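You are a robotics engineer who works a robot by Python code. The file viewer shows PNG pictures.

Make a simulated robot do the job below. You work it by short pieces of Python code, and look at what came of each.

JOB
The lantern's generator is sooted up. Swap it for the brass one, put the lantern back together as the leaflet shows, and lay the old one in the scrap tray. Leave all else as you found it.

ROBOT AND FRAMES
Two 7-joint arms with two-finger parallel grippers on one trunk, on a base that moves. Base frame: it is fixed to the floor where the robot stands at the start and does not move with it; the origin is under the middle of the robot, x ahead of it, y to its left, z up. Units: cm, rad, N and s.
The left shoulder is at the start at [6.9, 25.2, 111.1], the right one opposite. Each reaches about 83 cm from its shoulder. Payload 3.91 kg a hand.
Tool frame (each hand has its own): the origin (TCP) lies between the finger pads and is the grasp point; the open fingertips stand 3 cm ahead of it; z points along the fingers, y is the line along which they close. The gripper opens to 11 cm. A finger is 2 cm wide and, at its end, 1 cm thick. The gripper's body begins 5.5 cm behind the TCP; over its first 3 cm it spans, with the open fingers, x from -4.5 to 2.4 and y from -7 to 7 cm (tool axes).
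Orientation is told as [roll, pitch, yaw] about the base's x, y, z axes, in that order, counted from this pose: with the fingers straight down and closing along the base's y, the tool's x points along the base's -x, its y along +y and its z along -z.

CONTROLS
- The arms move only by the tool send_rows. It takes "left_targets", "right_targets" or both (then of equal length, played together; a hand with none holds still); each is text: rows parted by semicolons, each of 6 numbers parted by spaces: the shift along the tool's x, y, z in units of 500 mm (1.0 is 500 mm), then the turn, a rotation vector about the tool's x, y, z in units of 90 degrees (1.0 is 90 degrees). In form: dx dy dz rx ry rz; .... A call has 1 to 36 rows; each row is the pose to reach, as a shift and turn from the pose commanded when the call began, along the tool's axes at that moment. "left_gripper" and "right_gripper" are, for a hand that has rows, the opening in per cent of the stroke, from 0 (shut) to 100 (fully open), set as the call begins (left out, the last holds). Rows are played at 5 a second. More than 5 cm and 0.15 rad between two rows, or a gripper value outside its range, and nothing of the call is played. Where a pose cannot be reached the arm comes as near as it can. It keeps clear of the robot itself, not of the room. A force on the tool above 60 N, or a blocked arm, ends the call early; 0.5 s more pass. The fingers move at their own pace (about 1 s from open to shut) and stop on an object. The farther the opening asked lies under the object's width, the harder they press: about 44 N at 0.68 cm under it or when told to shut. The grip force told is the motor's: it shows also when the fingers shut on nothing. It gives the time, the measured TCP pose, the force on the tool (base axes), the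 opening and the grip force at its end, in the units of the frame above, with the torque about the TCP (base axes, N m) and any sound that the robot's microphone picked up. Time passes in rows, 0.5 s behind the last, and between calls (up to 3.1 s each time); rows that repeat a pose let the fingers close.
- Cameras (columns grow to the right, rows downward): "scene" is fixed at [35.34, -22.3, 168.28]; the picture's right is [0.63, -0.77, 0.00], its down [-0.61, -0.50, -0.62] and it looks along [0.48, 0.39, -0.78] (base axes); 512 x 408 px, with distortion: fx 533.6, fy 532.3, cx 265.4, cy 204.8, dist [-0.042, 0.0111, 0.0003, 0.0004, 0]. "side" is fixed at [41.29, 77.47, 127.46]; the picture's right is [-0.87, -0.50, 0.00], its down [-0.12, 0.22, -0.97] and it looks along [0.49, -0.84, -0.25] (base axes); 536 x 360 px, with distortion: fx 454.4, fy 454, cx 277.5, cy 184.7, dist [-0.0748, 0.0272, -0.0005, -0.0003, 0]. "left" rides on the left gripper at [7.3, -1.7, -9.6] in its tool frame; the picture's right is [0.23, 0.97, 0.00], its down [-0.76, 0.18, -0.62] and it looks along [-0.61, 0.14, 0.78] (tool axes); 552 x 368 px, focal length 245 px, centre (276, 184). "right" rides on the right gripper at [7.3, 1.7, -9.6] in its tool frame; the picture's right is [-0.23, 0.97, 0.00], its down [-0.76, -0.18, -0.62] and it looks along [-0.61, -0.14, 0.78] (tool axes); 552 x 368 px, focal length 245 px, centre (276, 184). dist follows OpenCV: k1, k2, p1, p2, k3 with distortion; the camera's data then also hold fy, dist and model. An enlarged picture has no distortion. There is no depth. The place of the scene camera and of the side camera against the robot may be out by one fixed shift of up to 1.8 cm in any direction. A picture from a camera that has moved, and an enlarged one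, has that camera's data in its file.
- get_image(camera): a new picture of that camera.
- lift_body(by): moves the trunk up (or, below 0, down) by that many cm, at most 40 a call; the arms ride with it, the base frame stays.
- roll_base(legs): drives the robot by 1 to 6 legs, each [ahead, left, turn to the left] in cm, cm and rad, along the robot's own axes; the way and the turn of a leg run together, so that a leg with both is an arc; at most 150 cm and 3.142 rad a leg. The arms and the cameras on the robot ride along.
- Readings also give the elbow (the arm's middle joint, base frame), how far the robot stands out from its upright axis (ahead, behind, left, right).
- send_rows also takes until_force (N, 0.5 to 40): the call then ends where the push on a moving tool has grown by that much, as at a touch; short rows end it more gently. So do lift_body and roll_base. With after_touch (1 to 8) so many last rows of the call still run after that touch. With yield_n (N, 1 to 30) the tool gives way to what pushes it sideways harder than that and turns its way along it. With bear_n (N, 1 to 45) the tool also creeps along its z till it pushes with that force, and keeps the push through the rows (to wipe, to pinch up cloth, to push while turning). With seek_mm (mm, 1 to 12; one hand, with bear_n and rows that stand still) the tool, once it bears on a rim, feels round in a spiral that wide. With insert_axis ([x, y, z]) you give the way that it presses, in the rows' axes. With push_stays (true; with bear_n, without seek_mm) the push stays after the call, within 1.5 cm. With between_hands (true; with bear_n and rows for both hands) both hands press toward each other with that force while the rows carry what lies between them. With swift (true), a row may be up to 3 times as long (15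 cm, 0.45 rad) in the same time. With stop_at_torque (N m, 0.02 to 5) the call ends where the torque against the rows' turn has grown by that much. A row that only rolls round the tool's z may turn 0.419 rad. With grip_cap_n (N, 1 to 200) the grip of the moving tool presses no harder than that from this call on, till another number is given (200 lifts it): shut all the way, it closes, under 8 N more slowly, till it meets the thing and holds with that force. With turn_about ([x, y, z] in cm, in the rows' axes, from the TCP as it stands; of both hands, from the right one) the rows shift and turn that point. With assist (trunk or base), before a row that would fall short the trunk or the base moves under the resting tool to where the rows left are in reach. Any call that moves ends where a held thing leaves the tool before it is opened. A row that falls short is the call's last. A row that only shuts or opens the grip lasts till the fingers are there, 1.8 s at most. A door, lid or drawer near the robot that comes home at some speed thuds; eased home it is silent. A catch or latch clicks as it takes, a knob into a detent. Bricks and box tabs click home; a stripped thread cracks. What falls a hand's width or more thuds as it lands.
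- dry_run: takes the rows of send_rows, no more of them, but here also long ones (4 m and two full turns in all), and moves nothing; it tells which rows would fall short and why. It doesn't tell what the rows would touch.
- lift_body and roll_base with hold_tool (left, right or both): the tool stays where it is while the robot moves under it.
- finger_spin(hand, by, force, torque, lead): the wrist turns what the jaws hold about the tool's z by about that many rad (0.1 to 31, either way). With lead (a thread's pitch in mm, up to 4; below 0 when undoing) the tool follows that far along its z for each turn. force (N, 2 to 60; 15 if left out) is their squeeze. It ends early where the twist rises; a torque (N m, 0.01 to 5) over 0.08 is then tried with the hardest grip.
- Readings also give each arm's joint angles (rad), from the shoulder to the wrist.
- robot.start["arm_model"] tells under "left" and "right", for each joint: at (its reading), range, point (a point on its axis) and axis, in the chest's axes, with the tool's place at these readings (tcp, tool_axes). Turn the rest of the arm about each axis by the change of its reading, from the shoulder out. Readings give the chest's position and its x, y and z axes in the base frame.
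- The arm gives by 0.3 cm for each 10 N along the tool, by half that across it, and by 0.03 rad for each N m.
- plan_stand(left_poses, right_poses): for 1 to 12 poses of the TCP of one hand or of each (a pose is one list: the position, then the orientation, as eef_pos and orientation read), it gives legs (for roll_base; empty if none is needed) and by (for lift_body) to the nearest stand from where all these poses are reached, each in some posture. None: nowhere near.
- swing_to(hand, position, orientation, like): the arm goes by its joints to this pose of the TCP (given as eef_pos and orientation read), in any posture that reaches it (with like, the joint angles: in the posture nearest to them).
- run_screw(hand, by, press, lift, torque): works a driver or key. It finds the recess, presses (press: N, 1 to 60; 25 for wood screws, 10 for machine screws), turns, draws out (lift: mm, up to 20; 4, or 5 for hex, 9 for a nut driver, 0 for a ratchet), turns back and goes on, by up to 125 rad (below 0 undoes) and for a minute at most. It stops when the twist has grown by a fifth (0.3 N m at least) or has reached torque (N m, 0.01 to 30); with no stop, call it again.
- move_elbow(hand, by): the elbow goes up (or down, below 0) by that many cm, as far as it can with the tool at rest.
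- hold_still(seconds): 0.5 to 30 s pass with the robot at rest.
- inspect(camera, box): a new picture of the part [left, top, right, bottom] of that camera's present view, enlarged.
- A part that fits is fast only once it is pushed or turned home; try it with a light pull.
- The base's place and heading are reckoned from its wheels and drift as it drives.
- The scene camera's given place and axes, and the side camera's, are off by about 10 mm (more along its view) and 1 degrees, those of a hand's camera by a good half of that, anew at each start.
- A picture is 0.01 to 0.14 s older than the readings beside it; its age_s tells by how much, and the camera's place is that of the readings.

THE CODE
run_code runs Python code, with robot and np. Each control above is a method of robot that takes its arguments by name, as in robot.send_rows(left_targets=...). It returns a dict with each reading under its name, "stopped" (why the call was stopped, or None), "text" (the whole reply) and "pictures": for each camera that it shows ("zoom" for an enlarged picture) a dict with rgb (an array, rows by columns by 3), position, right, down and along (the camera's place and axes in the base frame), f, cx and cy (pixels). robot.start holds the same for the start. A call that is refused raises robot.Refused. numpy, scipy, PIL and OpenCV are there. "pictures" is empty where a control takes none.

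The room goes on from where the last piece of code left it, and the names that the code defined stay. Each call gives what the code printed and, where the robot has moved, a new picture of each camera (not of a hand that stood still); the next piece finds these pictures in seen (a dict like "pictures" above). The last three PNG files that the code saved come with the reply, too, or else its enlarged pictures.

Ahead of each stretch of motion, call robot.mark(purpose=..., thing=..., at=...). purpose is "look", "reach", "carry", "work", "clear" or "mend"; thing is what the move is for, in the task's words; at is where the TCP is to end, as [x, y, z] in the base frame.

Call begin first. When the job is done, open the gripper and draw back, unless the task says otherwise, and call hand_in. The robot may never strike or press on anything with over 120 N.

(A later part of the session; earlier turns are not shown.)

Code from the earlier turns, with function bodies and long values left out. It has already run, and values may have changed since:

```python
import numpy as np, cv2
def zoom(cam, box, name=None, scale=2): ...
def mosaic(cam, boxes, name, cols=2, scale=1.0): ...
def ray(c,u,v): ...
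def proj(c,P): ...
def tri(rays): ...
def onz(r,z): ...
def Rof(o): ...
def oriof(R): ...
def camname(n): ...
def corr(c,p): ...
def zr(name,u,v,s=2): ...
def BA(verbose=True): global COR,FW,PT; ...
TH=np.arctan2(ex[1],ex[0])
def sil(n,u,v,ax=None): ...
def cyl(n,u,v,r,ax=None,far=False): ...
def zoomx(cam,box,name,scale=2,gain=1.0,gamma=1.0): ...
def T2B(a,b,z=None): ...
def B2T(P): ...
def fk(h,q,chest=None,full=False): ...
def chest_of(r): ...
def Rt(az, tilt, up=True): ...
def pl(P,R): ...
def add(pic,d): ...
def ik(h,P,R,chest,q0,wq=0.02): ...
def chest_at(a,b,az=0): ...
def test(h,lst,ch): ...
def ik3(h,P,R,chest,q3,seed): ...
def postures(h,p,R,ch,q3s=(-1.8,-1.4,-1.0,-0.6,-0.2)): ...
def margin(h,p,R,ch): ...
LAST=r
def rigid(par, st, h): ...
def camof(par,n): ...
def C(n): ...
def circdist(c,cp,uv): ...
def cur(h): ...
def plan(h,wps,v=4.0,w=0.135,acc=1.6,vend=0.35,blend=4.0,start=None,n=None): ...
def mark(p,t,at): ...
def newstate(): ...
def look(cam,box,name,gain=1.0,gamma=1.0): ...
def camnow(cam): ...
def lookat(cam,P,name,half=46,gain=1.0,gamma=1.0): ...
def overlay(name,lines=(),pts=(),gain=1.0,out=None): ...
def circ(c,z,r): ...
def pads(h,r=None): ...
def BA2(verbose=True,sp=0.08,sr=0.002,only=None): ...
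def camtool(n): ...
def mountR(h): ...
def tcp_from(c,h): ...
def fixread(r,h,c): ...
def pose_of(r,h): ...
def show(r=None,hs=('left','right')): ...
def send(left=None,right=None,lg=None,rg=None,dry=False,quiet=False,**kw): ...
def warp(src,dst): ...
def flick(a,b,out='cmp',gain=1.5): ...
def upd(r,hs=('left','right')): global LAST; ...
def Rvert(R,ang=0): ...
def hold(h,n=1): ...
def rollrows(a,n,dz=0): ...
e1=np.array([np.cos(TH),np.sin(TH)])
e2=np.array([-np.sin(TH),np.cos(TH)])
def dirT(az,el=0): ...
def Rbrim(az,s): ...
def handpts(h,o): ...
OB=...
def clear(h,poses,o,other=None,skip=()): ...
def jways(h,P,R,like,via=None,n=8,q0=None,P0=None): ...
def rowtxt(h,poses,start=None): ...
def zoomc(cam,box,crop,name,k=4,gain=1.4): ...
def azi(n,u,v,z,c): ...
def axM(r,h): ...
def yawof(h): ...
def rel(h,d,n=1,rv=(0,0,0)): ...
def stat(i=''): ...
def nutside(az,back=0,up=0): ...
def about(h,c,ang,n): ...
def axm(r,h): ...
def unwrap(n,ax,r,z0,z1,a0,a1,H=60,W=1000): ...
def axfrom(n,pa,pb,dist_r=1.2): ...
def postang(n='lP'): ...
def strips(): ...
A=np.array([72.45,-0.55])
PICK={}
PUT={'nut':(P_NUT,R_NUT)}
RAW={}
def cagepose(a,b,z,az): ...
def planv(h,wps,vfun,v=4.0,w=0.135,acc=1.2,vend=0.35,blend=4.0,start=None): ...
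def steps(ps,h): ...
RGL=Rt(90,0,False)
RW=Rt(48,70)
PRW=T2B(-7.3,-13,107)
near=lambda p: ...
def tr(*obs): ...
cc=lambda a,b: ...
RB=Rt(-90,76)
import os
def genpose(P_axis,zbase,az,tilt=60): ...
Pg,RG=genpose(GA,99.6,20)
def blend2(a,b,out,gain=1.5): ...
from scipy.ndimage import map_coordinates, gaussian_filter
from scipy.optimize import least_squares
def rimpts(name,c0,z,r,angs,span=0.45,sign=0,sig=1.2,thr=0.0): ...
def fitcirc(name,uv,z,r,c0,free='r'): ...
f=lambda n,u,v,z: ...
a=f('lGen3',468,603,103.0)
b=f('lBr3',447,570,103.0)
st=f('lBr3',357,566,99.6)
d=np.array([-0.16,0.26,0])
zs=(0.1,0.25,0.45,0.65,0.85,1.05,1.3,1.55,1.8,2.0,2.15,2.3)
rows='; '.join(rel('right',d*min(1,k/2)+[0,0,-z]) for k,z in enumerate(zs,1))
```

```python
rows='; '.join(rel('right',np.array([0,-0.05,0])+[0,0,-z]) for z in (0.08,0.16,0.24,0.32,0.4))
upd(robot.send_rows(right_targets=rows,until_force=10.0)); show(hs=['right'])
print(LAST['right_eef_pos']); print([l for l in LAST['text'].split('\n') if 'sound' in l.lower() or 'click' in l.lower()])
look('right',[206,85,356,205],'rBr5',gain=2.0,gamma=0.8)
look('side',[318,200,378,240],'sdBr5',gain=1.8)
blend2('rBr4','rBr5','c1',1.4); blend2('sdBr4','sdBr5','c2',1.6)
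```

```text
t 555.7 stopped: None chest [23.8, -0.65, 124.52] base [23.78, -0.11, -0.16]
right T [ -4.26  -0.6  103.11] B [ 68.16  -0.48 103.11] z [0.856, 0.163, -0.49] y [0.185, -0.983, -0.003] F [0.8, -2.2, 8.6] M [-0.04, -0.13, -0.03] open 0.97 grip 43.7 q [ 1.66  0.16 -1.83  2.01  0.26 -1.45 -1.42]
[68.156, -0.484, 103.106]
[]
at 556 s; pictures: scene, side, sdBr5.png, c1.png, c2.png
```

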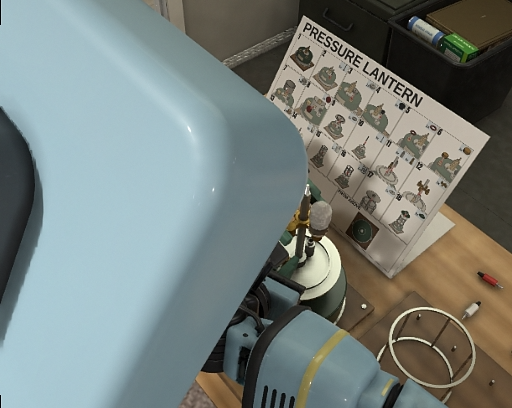

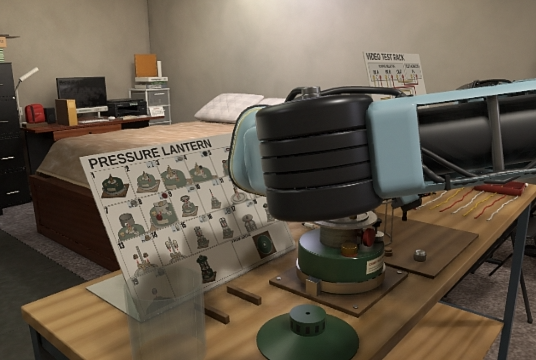

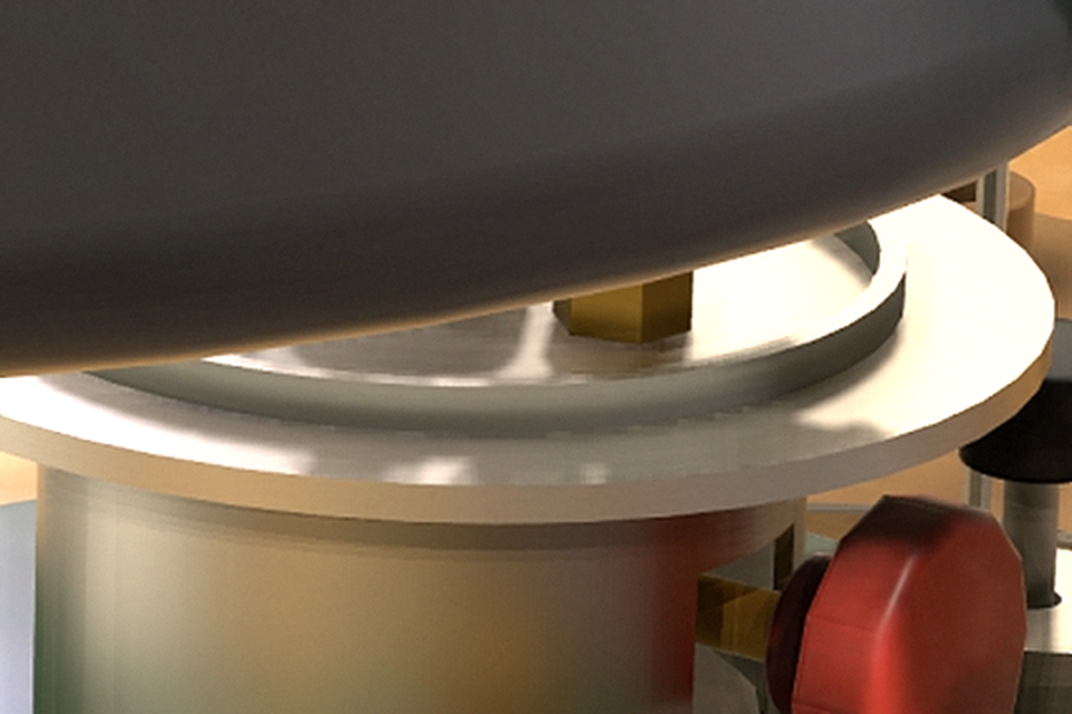

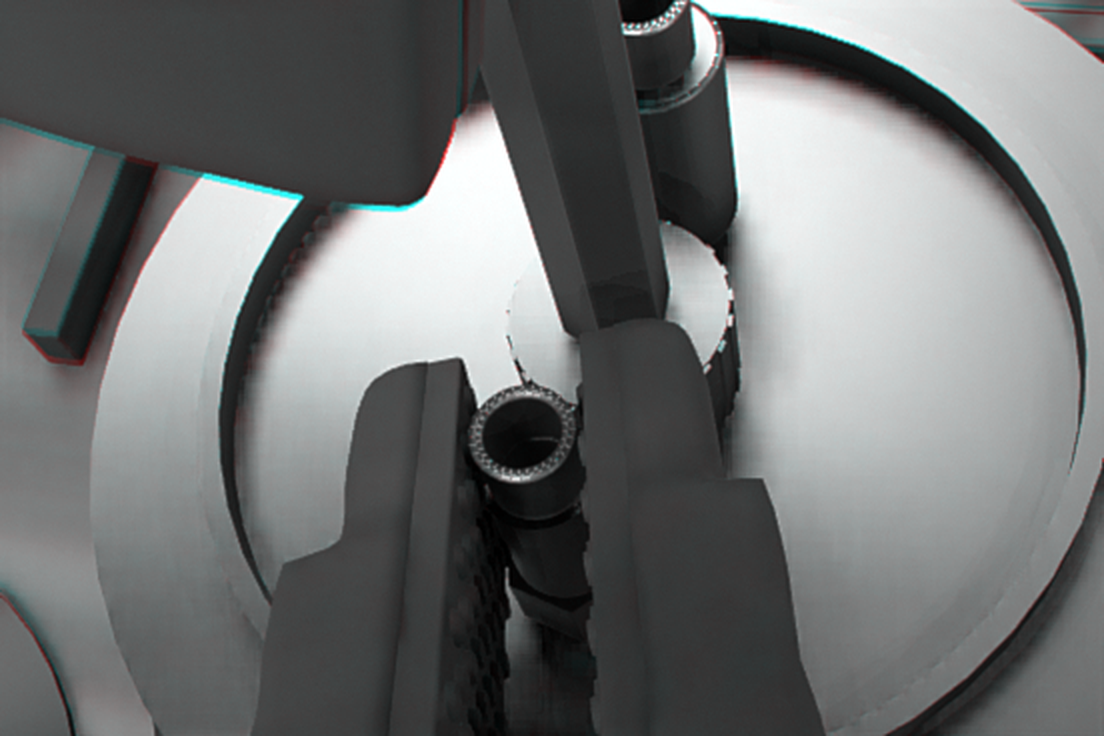

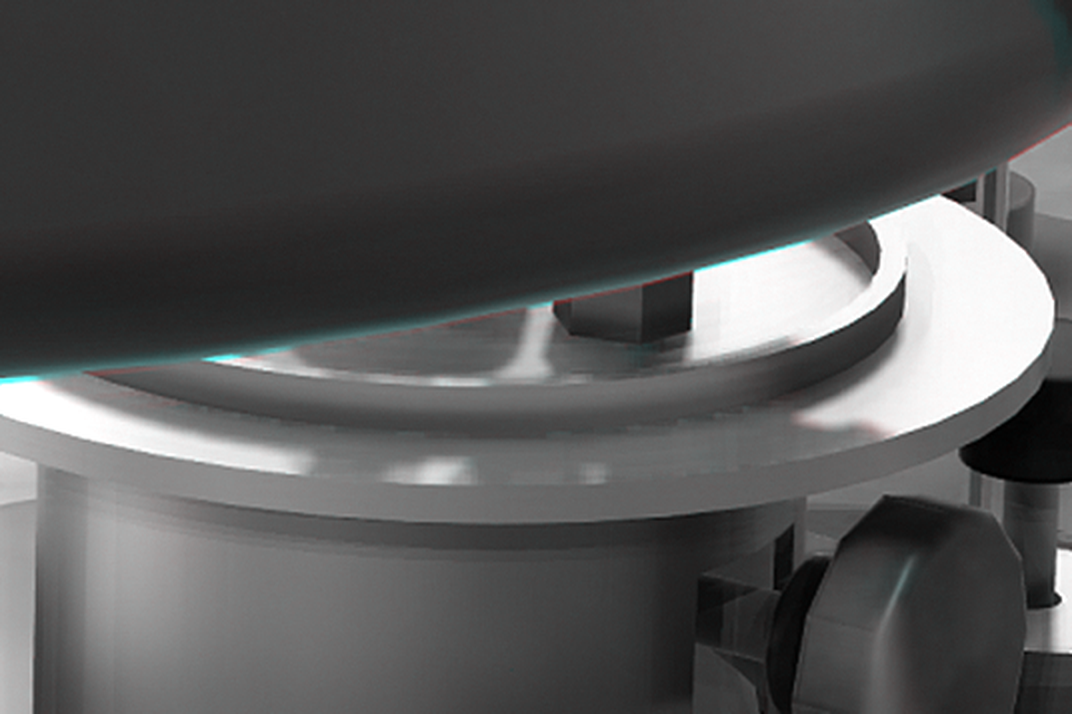

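```python
P,R=cur('right'); P1=P+[0,0,0.25]
OB.update(gen=(-2.42,0,0.6,100.5,103.1))
rp=[(P+[0,0,0.1],RG),(P1,RG),(P1,RG)]+plan('right',[(P1-RG[:,2]*4.5,RG),(PRW,RW)],v=2.8,acc=1.0,blend=2.5,start=(P1,RG))
steps(rp,'right'); clear('right',rp,8.2,[cur('left')])
mark('clear','brass generator',PRW)
send(right=rp,rg=75)
lookat('right',T2B(-1.5,0,103),'rBr6',half=90,gain=1.6)
lookat('scene',np.r_[A,106],'scBr6',half=50,gain=1.0)
look('left',[156,60,396,260],'lBur5',gain=1.3)
blend2('scGen0','scBr6','c1',1.2); blend2('lBur4','lBur5','c2',1.4); os.utime('rBr6.png')
```

```text
12 rows [0.1, 0.2, 0.0, 0.8, 1.7, 2.1, 2.4, 2.6, 2.2, 1.7, 1.1, 0.6]
{'plate': (1.2, 0), 'tank': (4.8, 0), 'knob': (3.1, 0), 'pump': (2.3, 0), 'post': (2.8, 2), 'ring': (0.7, 0), 'fuel': (3.3, 0), 'mantleR': (4.9, 0), 'sockN': (4.8, 1), 'foot': (2.6, 0), 'air': (3.4, 0), 'stub': (3.7, 0), 'gen': (3.4, 0), 'other': (3.5, 1)}
t 558.5 stopped: None chest [23.85, -0.63, 124.51] base [23.78, -0.11, -0.16]
right T [ -7.08 -12.84 106.59] B [ 63.42 -12.12 106.59] z [0.725, 0.589, -0.356] y [0.629, -0.778, -0.007] F [0.3, 0.4, -0.1] M [0.0, -0.06, -0.01] open 8.24 grip 0.1 q [ 1.76  0.82 -1.95  2.36 -0.05 -0.7  -1.58]
at 558 s; pictures: scene, right, side, c1.png, c2.png, rBr6.png
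```

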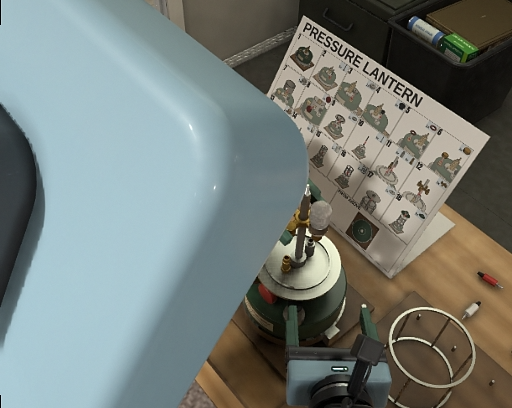

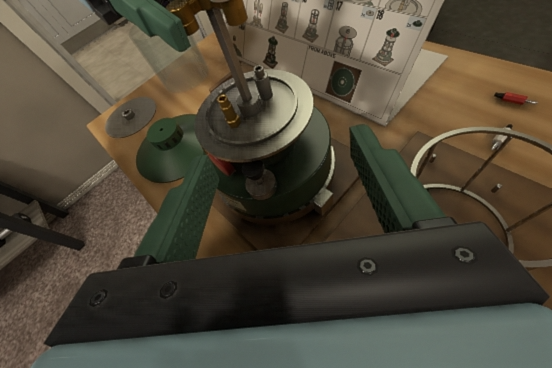

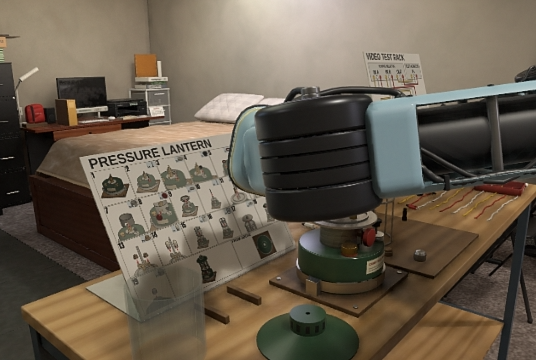

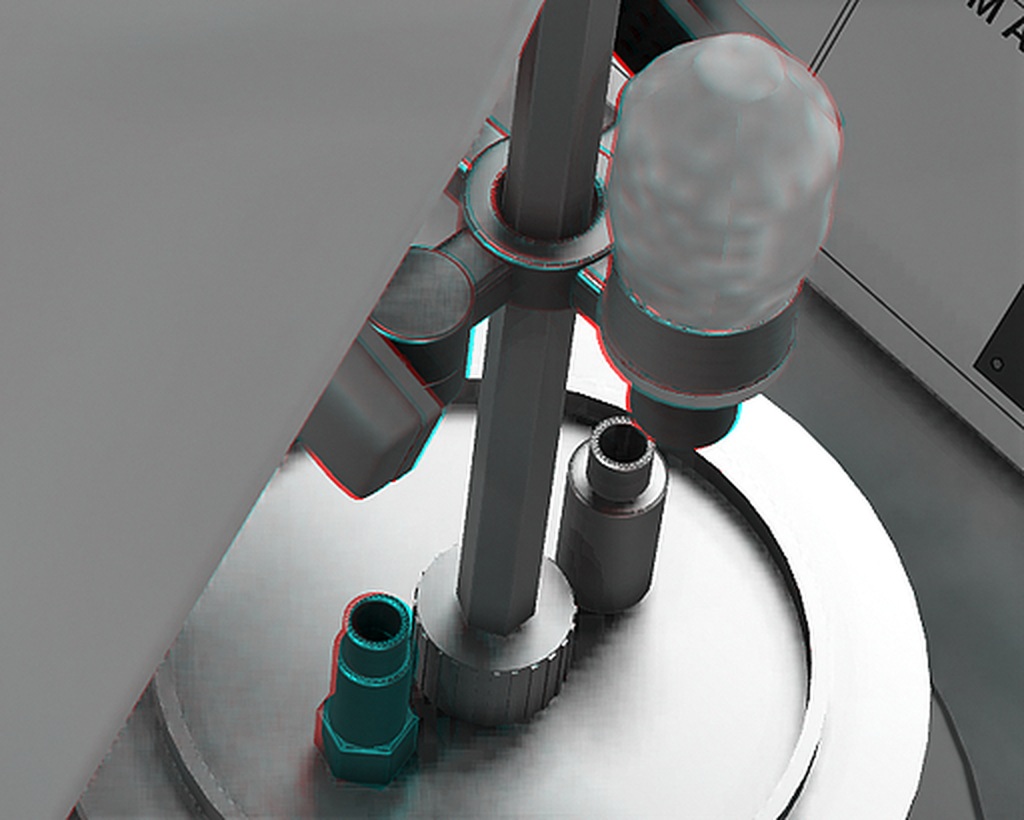

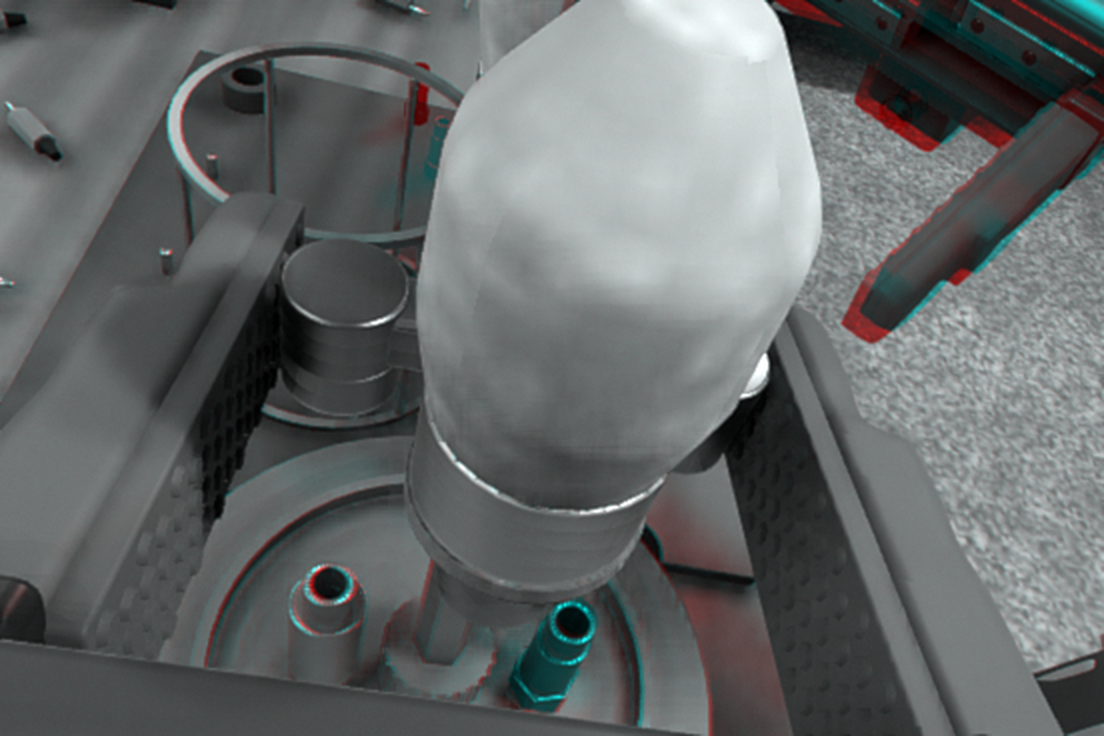

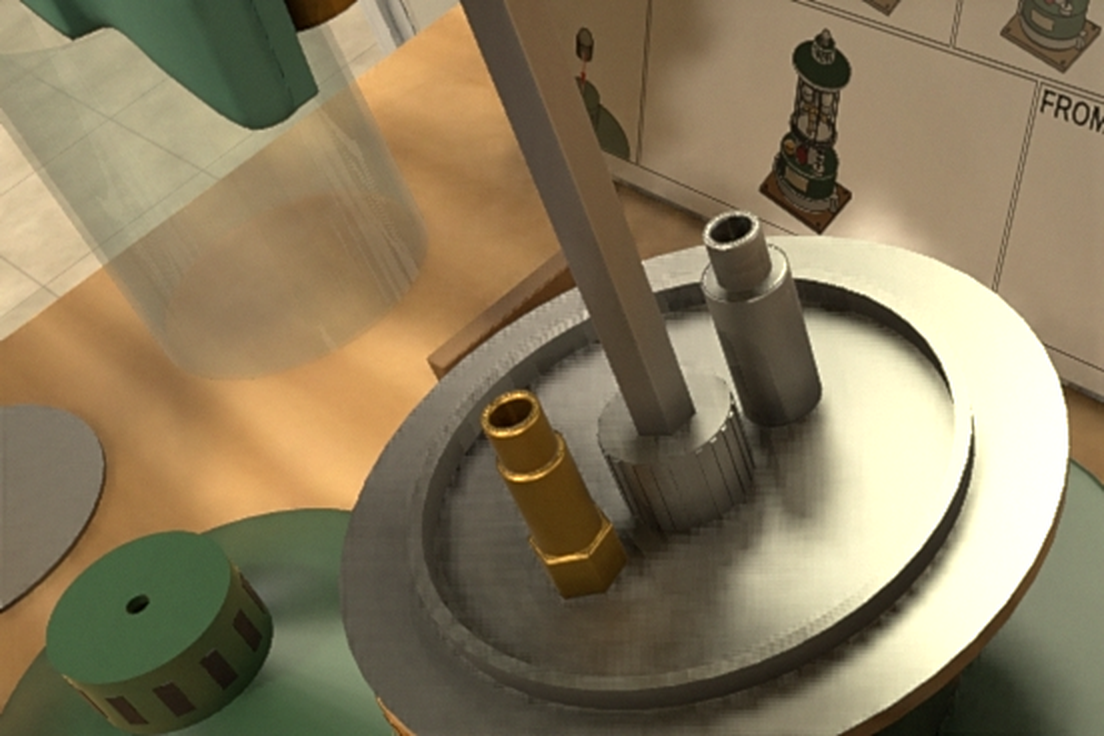

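```python
P,R=cur('left'); print(LAST['left_eef_pos'],RAW['burner'])
dz=110.46-103.46-1.2
mark('carry','burner',PICK['burner'][0])
d=np.r_[-e1*0.02-e2*0.02,0]
rows='; '.join(rel('left',d+[0,0,-z]) for z in (0.4,1.2,2.3,3.5,4.5,5.2,5.6,dz))
upd(robot.send_rows(left_targets=rows)); show(hs=['left']); print(LAST['left_eef_pos'])
look('left',[156,60,396,220],'lBur6',gain=1.3)
lookat('right',np.r_[A,103.5],'rBur6',half=90,gain=1.5)
lookat('scene',np.r_[A,103.5],'scBur6',half=45,gain=1.0)
blend2('scBur3','scBur6','c1',1.2); blend2('lBur3','lBur6','c2',1.4); os.utime('rBur6.png')
```

```text
[72.72, 1.109, 110.378] ([72.742, 0.98, 103.464], [0.003, 1.323, 1.414])
t 560.4 stopped: None chest [23.85, -0.63, 124.51] base [23.78, -0.1, -0.16]
left T [ -0.03   1.59 104.68] B [ 72.68   1.01 104.68] z [-0.153, -0.958, -0.244] y [-0.987, 0.158, -0.001] F [-0.1, -0.7, -0.5] M [0.03, -0.03, -0.02] open 6.3 grip 43.5 q [ 1.49  0.83 -1.59  1.63 -0.34  0.73 -1.63]
[72.684, 1.007, 104.677]
at 560 s; pictures: scene, left, side, c1.png, c2.png, rBur6.png
```

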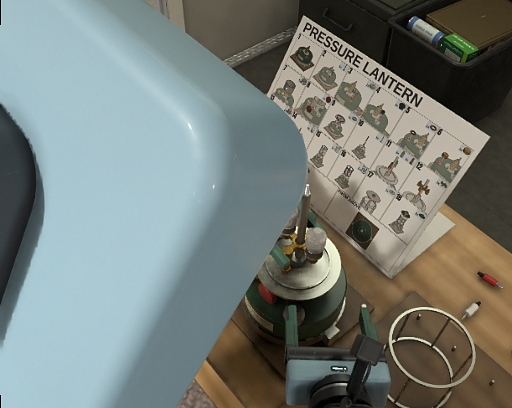

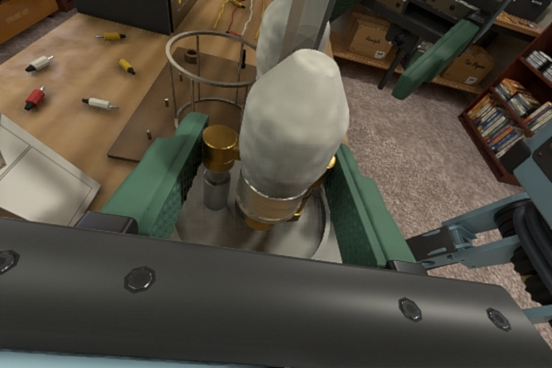

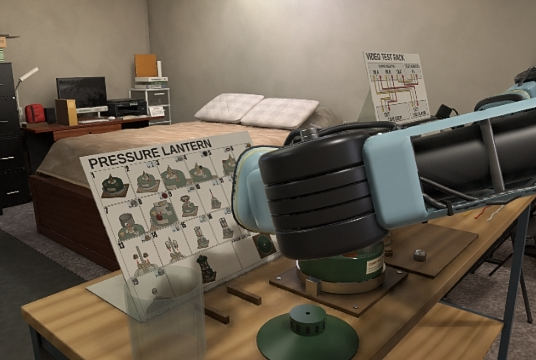

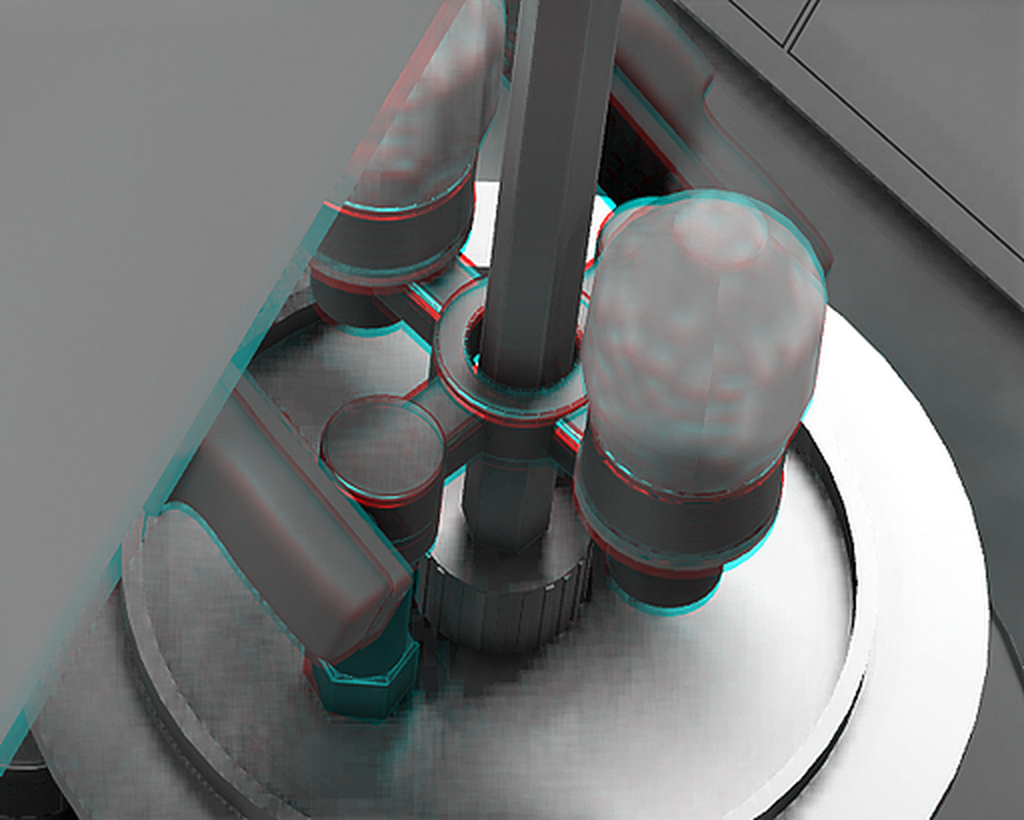

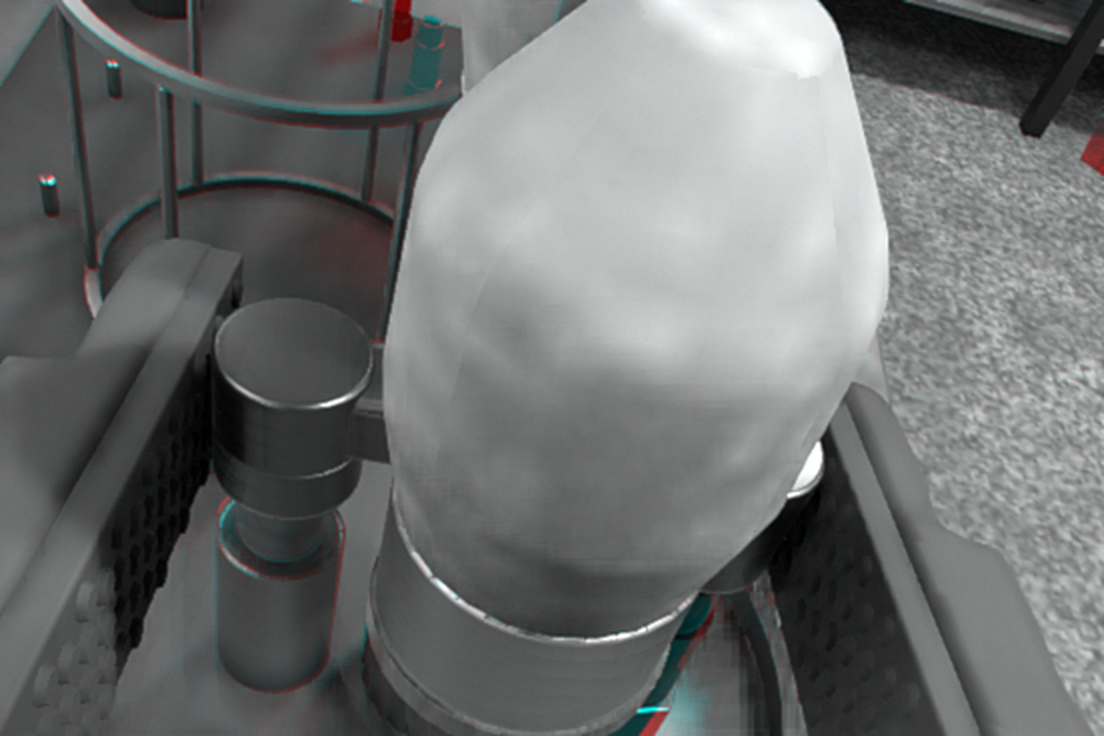

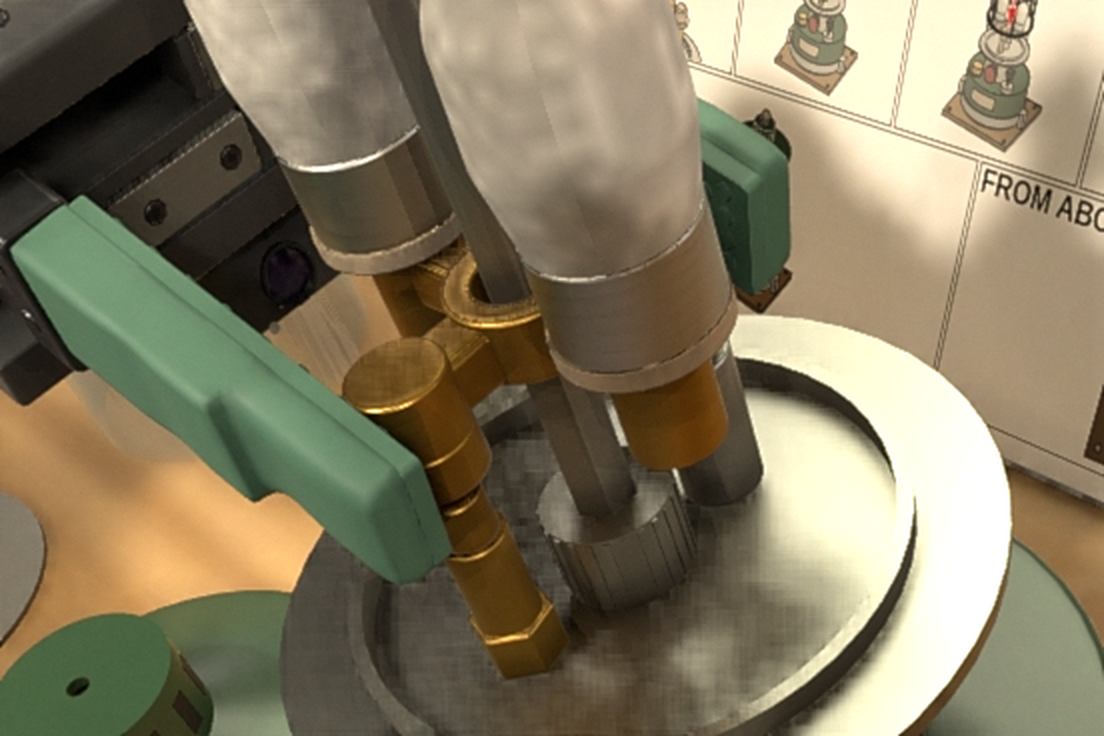

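```python
mark('work','burner',PICK['burner'][0])
rows='; '.join(rel('left',np.r_[e2*0.02,-z]) for z in (0.15,0.35,0.55,0.75,0.95,1.1,1.25,1.4,1.5,1.6,1.7))
upd(robot.send_rows(left_targets=rows,until_force=8.0)); show(hs=['left']); print(LAST['left_eef_pos'])
look('left',[156,60,396,220],'lBur7',gain=1.3)
lookat('right',np.r_[A,103.5],'rBur7',half=90,gain=1.5)
lookat('scene',np.r_[A,103.5],'scBur7',half=45,gain=1.0)
blend2('scBur2','scBur7','c1',1.2); blend2('lBur2','lBur7','c2',1.4); os.utime('rBur7.png')
```

```text
t 563.1 stopped: stopped in row 11 (left hand): the force on the tool changed by as much as was asked; the commanded pose now lies on the row's line, as far along as the tool got chest [23.85, -0.64, 124.51] base [23.78, -0.1, -0.16]
left T [  0.01   1.61 103.48] B [ 72.72   1.01 103.48] z [-0.155, -0.959, -0.238] y [-0.987, 0.16, -0.001] F [-0.7, -1.1, -1.0] M [0.03, -0.01, -0.02] open 6.3 grip 43.8 q [ 1.46  0.82 -1.57  1.61 -0.34  0.73 -1.66]
["stopped in row 11 (left hand): the force on the tool changed by as much as was asked; the commanded pose now lies on the row's line, as far along as the tool got"]
[72.723, 1.014, 103.484]
at 563 s; pictures: scene, left, side, c1.png, c2.png, rBur7.png
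```

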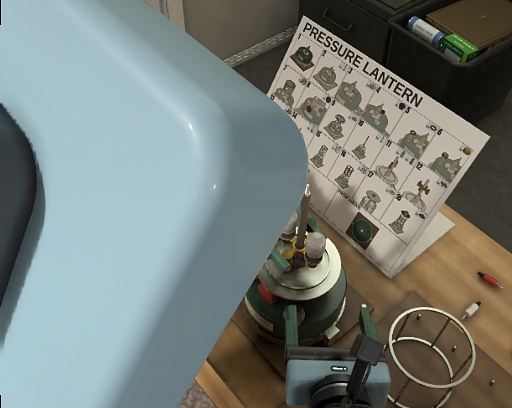

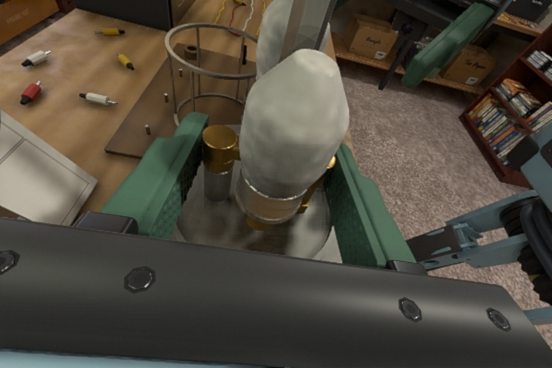

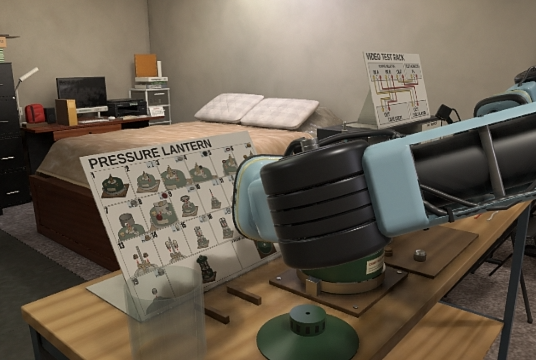

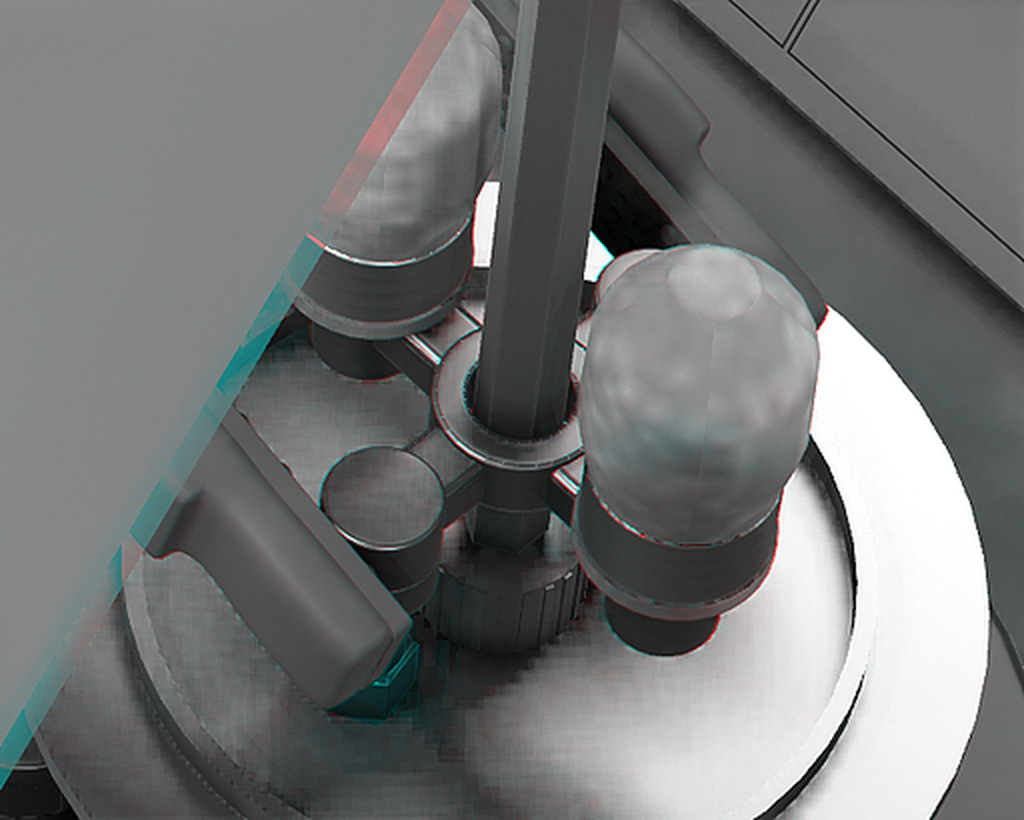

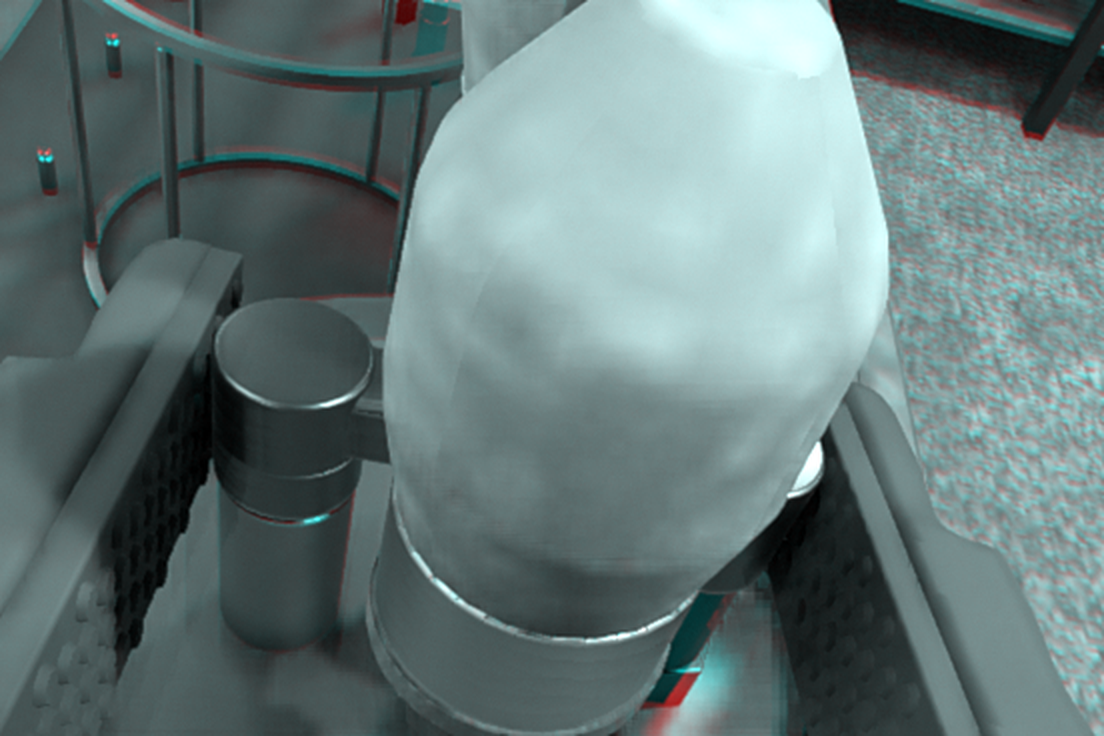

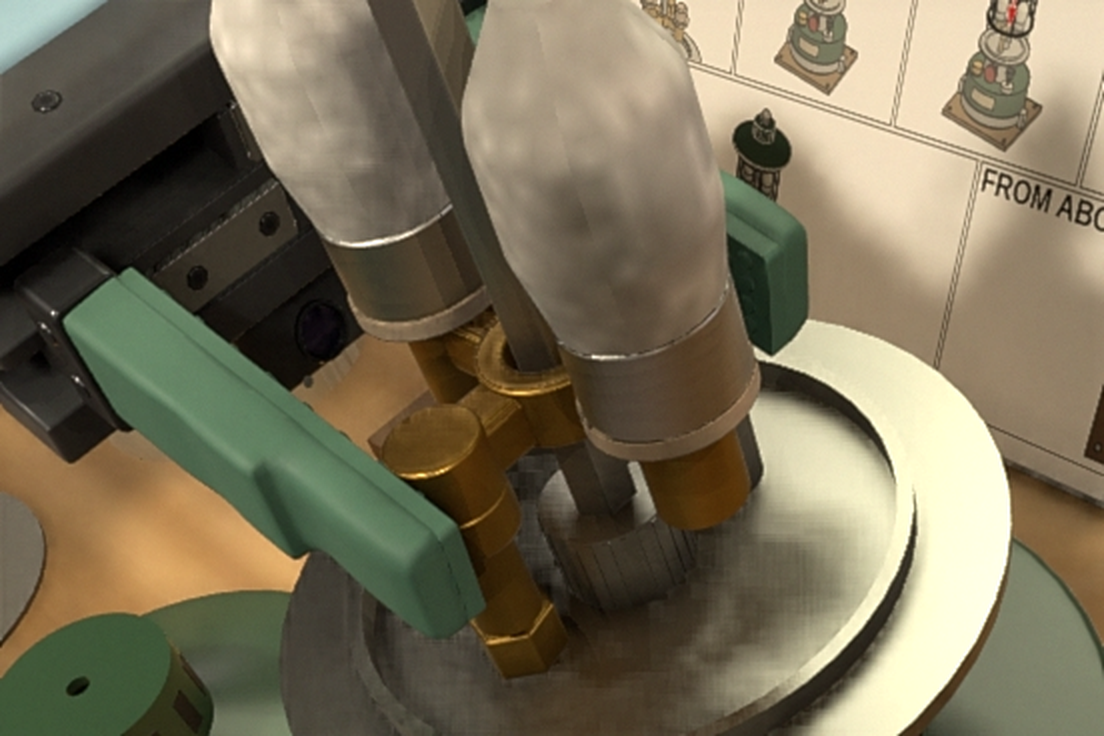

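```python
OB.update(mantleL=(0,2.8,1.5,104,109.4),mantleR=(0,-2.8,1.5,104,109.4),sockN=(-2.43,0,0.78,99.6,104),sockF=(2.4,0,0.78,99.6,104))
P,R=cur('left')
Pq=P-RB[:,2]*8.5
mark('clear','burner',Pq)
lp=hold('left',3)+plan('left',[(Pq,RB)],v=3.0,acc=1.2,vend=0.8)
clear('left',lp,8.3,[cur('right')])
send(left=lp,lg=76)
Pg2=np.array(RAW['globeput'][0])*0.5+PUT['globe'][0]*0.5+[0,0,-0.08]
lp=plan('left',[(T2B(0,22,107.5),Rt(-90,50)),(Pg2+[0,0,6],RGL),(Pg2,RGL)],v=3.6,blend=[6,2.5],acc=1.2)
clear('left',lp[:-3],2.4,[cur('right')]); steps(lp,'left')
mark('reach','glass globe',Pg2)
send(left=lp,lg=22)
look('left',[0,0,330,220],'lGl5',gain=1.4)
blend2('lGl4','lGl5','c1',1.3)
look('side',[310,160,380,230],'sdBur8',gain=1.6); blend2('sdBur0','sdBur8','c2',1.5)
print(cur('left')[0],PUT['globe'][0],LAST['left_orientation'],RAW['globeput'])
```

```text
{'plate': (1.6, 0), 'tank': (4.4, 0), 'knob': (2.8, 2), 'pump': (3.6, 2), 'post': (3.5, 0), 'ring': (1.7, 2), 'fuel': (3.2, 2), 'mantleL': (2.1, 2), 'mantleR': (2.8, 0), 'sockN': (0.9, 0), 'foot': (3.1, 2), 'air': (1.1, 3), 'stub': (1.6, 0), 'gen': (1.1, 0), 'sockF': (1.0, 3)}
t 565.5 stopped: None chest [23.85, -0.64, 124.51] base [23.78, -0.11, -0.16]
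left T [  0.01  10.02 105.57] B [ 74.07   9.32 105.57] z [-0.154, -0.956, -0.251] y [-0.987, 0.16, -0.001] F [-0.4, 0.5, 0.0] M [-0.02, 0.03, 0.0] open 8.33 grip 0.0 q [ 1.47  0.98 -1.52  1.59 -0.34  0.92 -1.66]
{'plate': (4.7, 0), 'globeT': (2.3, 11), 'ring': (5.1, 0), 'mantleL': (3.6, 0)}
15 rows [0.9, 2.1, 3.2, 3.3, 2.9, 2.5, 2.2, 2.2, 2.2, 2.2, 2.1, 1.9, 2.0, 1.4, 0.7]
t 568.8 stopped: None chest [23.97, -0.55, 124.45] base [23.78, -0.1, -0.16]
left T [ 1.4  36.25 98.93] B [79.63 34.99 98.93] z [0.001, -0.005, -1.0] y [-0.987, 0.164, -0.002] F [-0.1, -0.3, 1.2] M [-0.01, -0.01, 0.01] open 2.49 grip 0.0 q [ 1.94  1.06 -1.97  1.48 -1.47  1.31 -1.18]
[79.63 34.99 98.93] [79.82 35.03 99.08] [-0.002, 0.004, 1.406] ([79.824, 35.028, 99.079], [0.0, -0.001, 1.411])
at 569 s; pictures: scene, left, side, c1.png, sdBur8.png, c2.png
```

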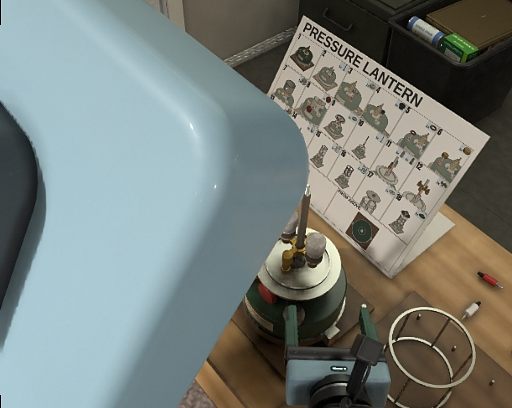

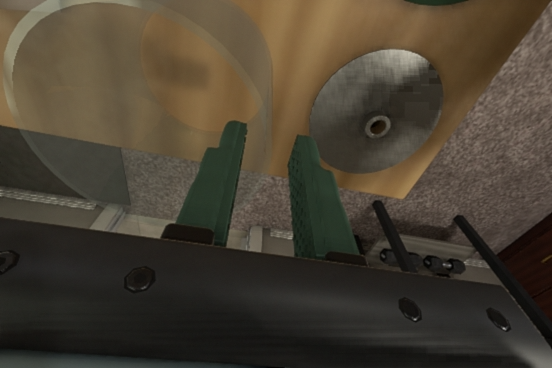

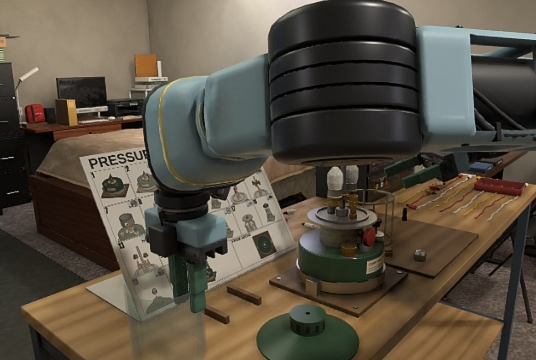

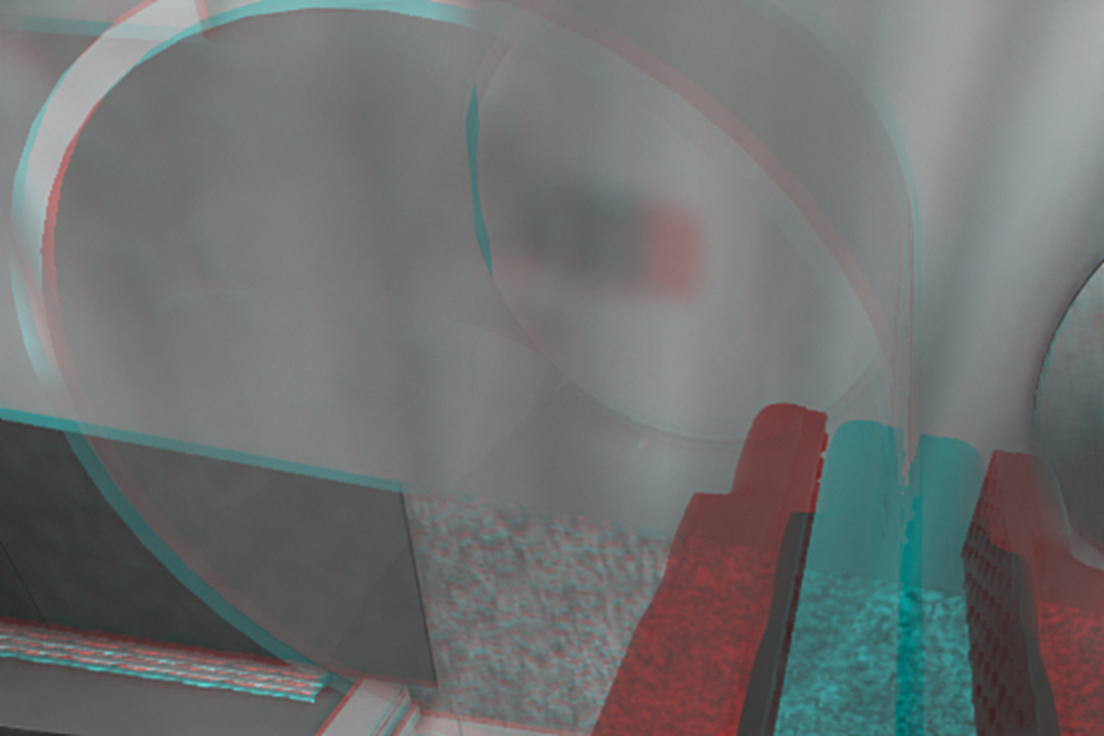

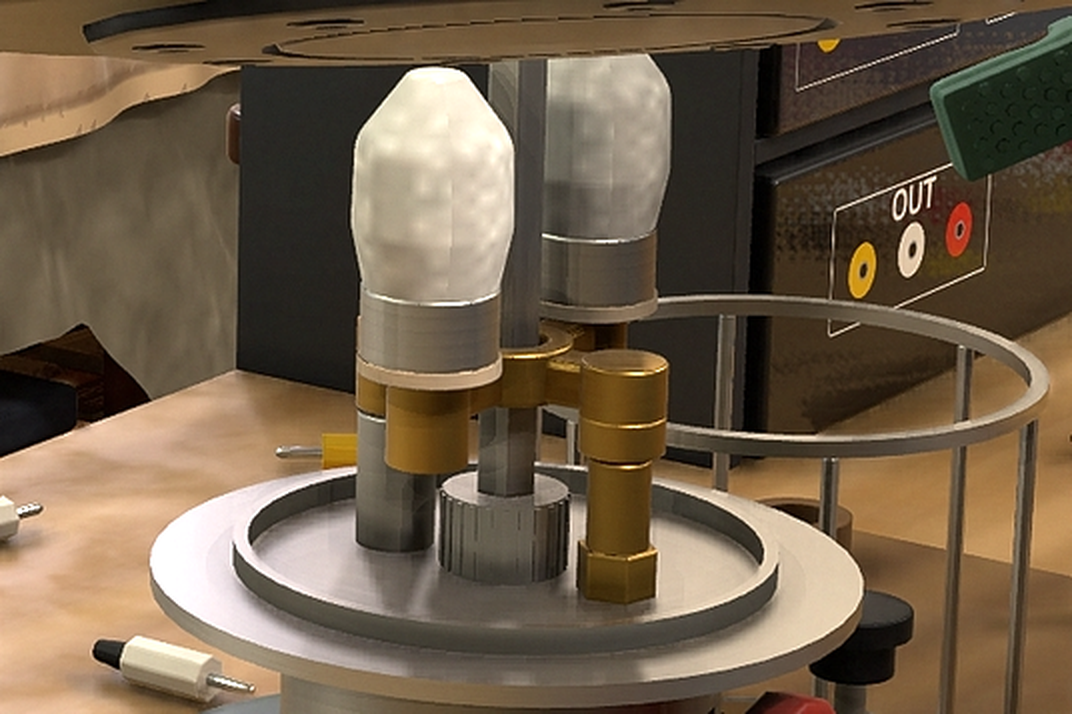

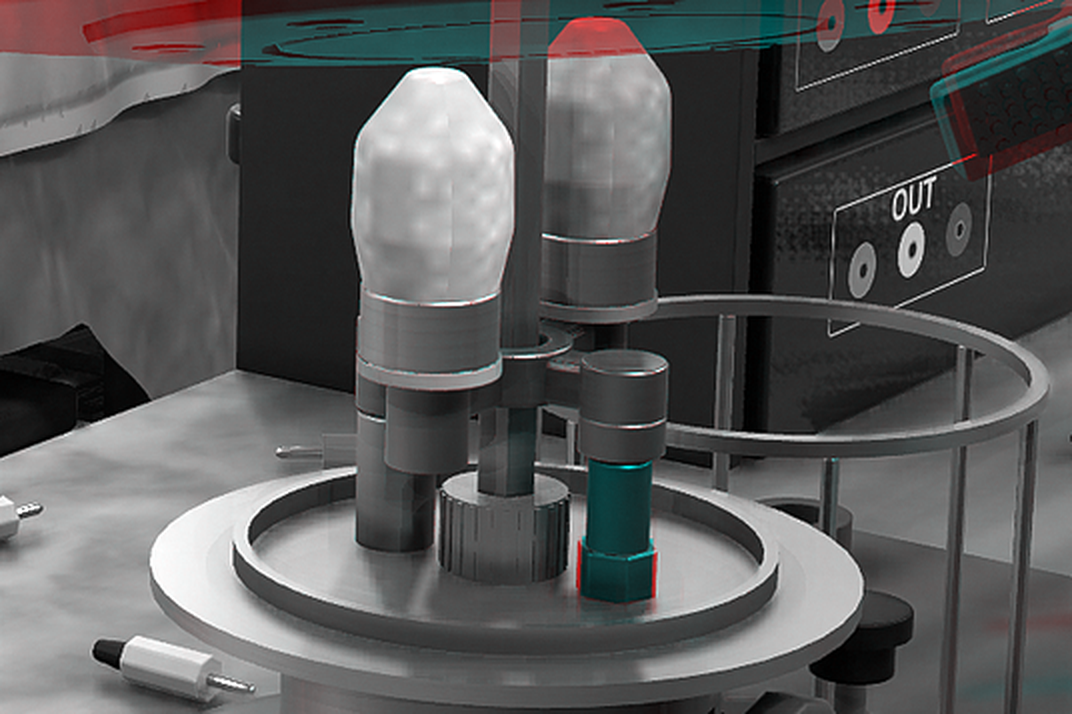

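```python
row='%.5f %.5f %.5f 0 0 0'%(-0.1/50,-0.1/50,-0.03/50)
upd(robot.send_rows(left_targets='; '.join([row]*4),left_gripper=1,grip_cap_n=30)); show(hs=['left'])
look('left',[0,0,330,220],'lGl6',gain=1.4); blend2('lGl2','lGl6','c1',1.3)
P,R=cur('left'); OB.pop('globeT',None)
P0=(PICK['globe'][0]+np.array([67.41,0.24,112.51]))/2; P0[2]=112.6
Ph=P0+[0,0,10.8]
near=lambda p:np.hypot(*(p[:2]-P0[:2]))<1.5
lp=planv('left',[(P+[0,0,13],RGL),(T2B(0,27,131),RGL),(P0+[0,0,21.2],RGL),(Ph,RGL)],lambda p:2.2 if near(p) else 9,v=3.6,blend=[5,9,3],acc=1.0,vend=0.3)
steps(lp,'left')
for p,R_ in lp:
    c=B2T(p)+[5.25,0,0]; print('r %.1f bottom %.1f'%(np.hypot(c[0],c[1]),c[2]-13),end=' | ')
r=send(left=lp,dry=True)
```

```text
t 570.4 stopped: None chest [23.96, -0.57, 124.45] base [23.78, -0.11, -0.16]
left T [ 1.51 36.37 98.91] B [79.76 35.1  98.91] z [-0.0, -0.004, -1.0] y [-0.988, 0.155, -0.001] F [-1.0, -0.8, 0.5] M [0.04, 0.02, -0.03] open 0.13 grip 29.2 q [ 1.94  1.05 -1.97  1.47 -1.46  1.31 -1.18]
['left_mean force: [-0.47, 0.03, 0.28]', 'right_mean force: [-0.09, -0.1, -0.05]']
25 rows [0.7, 1.8, 2.7, 3.5, 3.5, 3.5, 3.5, 3.5, 3.6, 3.5, 3.5, 3.5, 3.6, 3.5, 3.5, 3.5, 3.5, 2.8, 2.3, 2.0, 2.2, 2.2, 1.8, 1.1, 0.6]
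r 37.0 bottom 86.6 | r 37.0 bottom 88.4 | r 37.0 bottom 91.1 | r 37.0 bottom 94.6 | r 36.6 bottom 98.1 | r 35.6 bottom 101.5 | r 34.1 bottom 104.7 | r 32.6 bottom 107.8 | r 30.9 bottom 111.0 | r 28.9 bottom 113.8 | r 26.3 bottom 116.2 | r 23.2 bottom 117.8 | r 19.7 bottom 118.8 | r 16.3 bottom 119.1 | r 12.8 bottom 119.5 | r 9.3 bottom 119.9 | r 5.9 bottom 120.2 | r 3.1 bottom 120.5 | r 0.9 bottom 120.1 | r 0.1 bottom 118.2 | r 0.1 bottom 116.1 | r 0.1 bottom 113.9 | r 0.1 bottom 112.1 | r 0.1 bottom 111.0 | r 0.1 bottom 110.4 | dry 25 every row is in reach
at 570 s; pictures: scene, left, side, lGl6.png, c1.png
```

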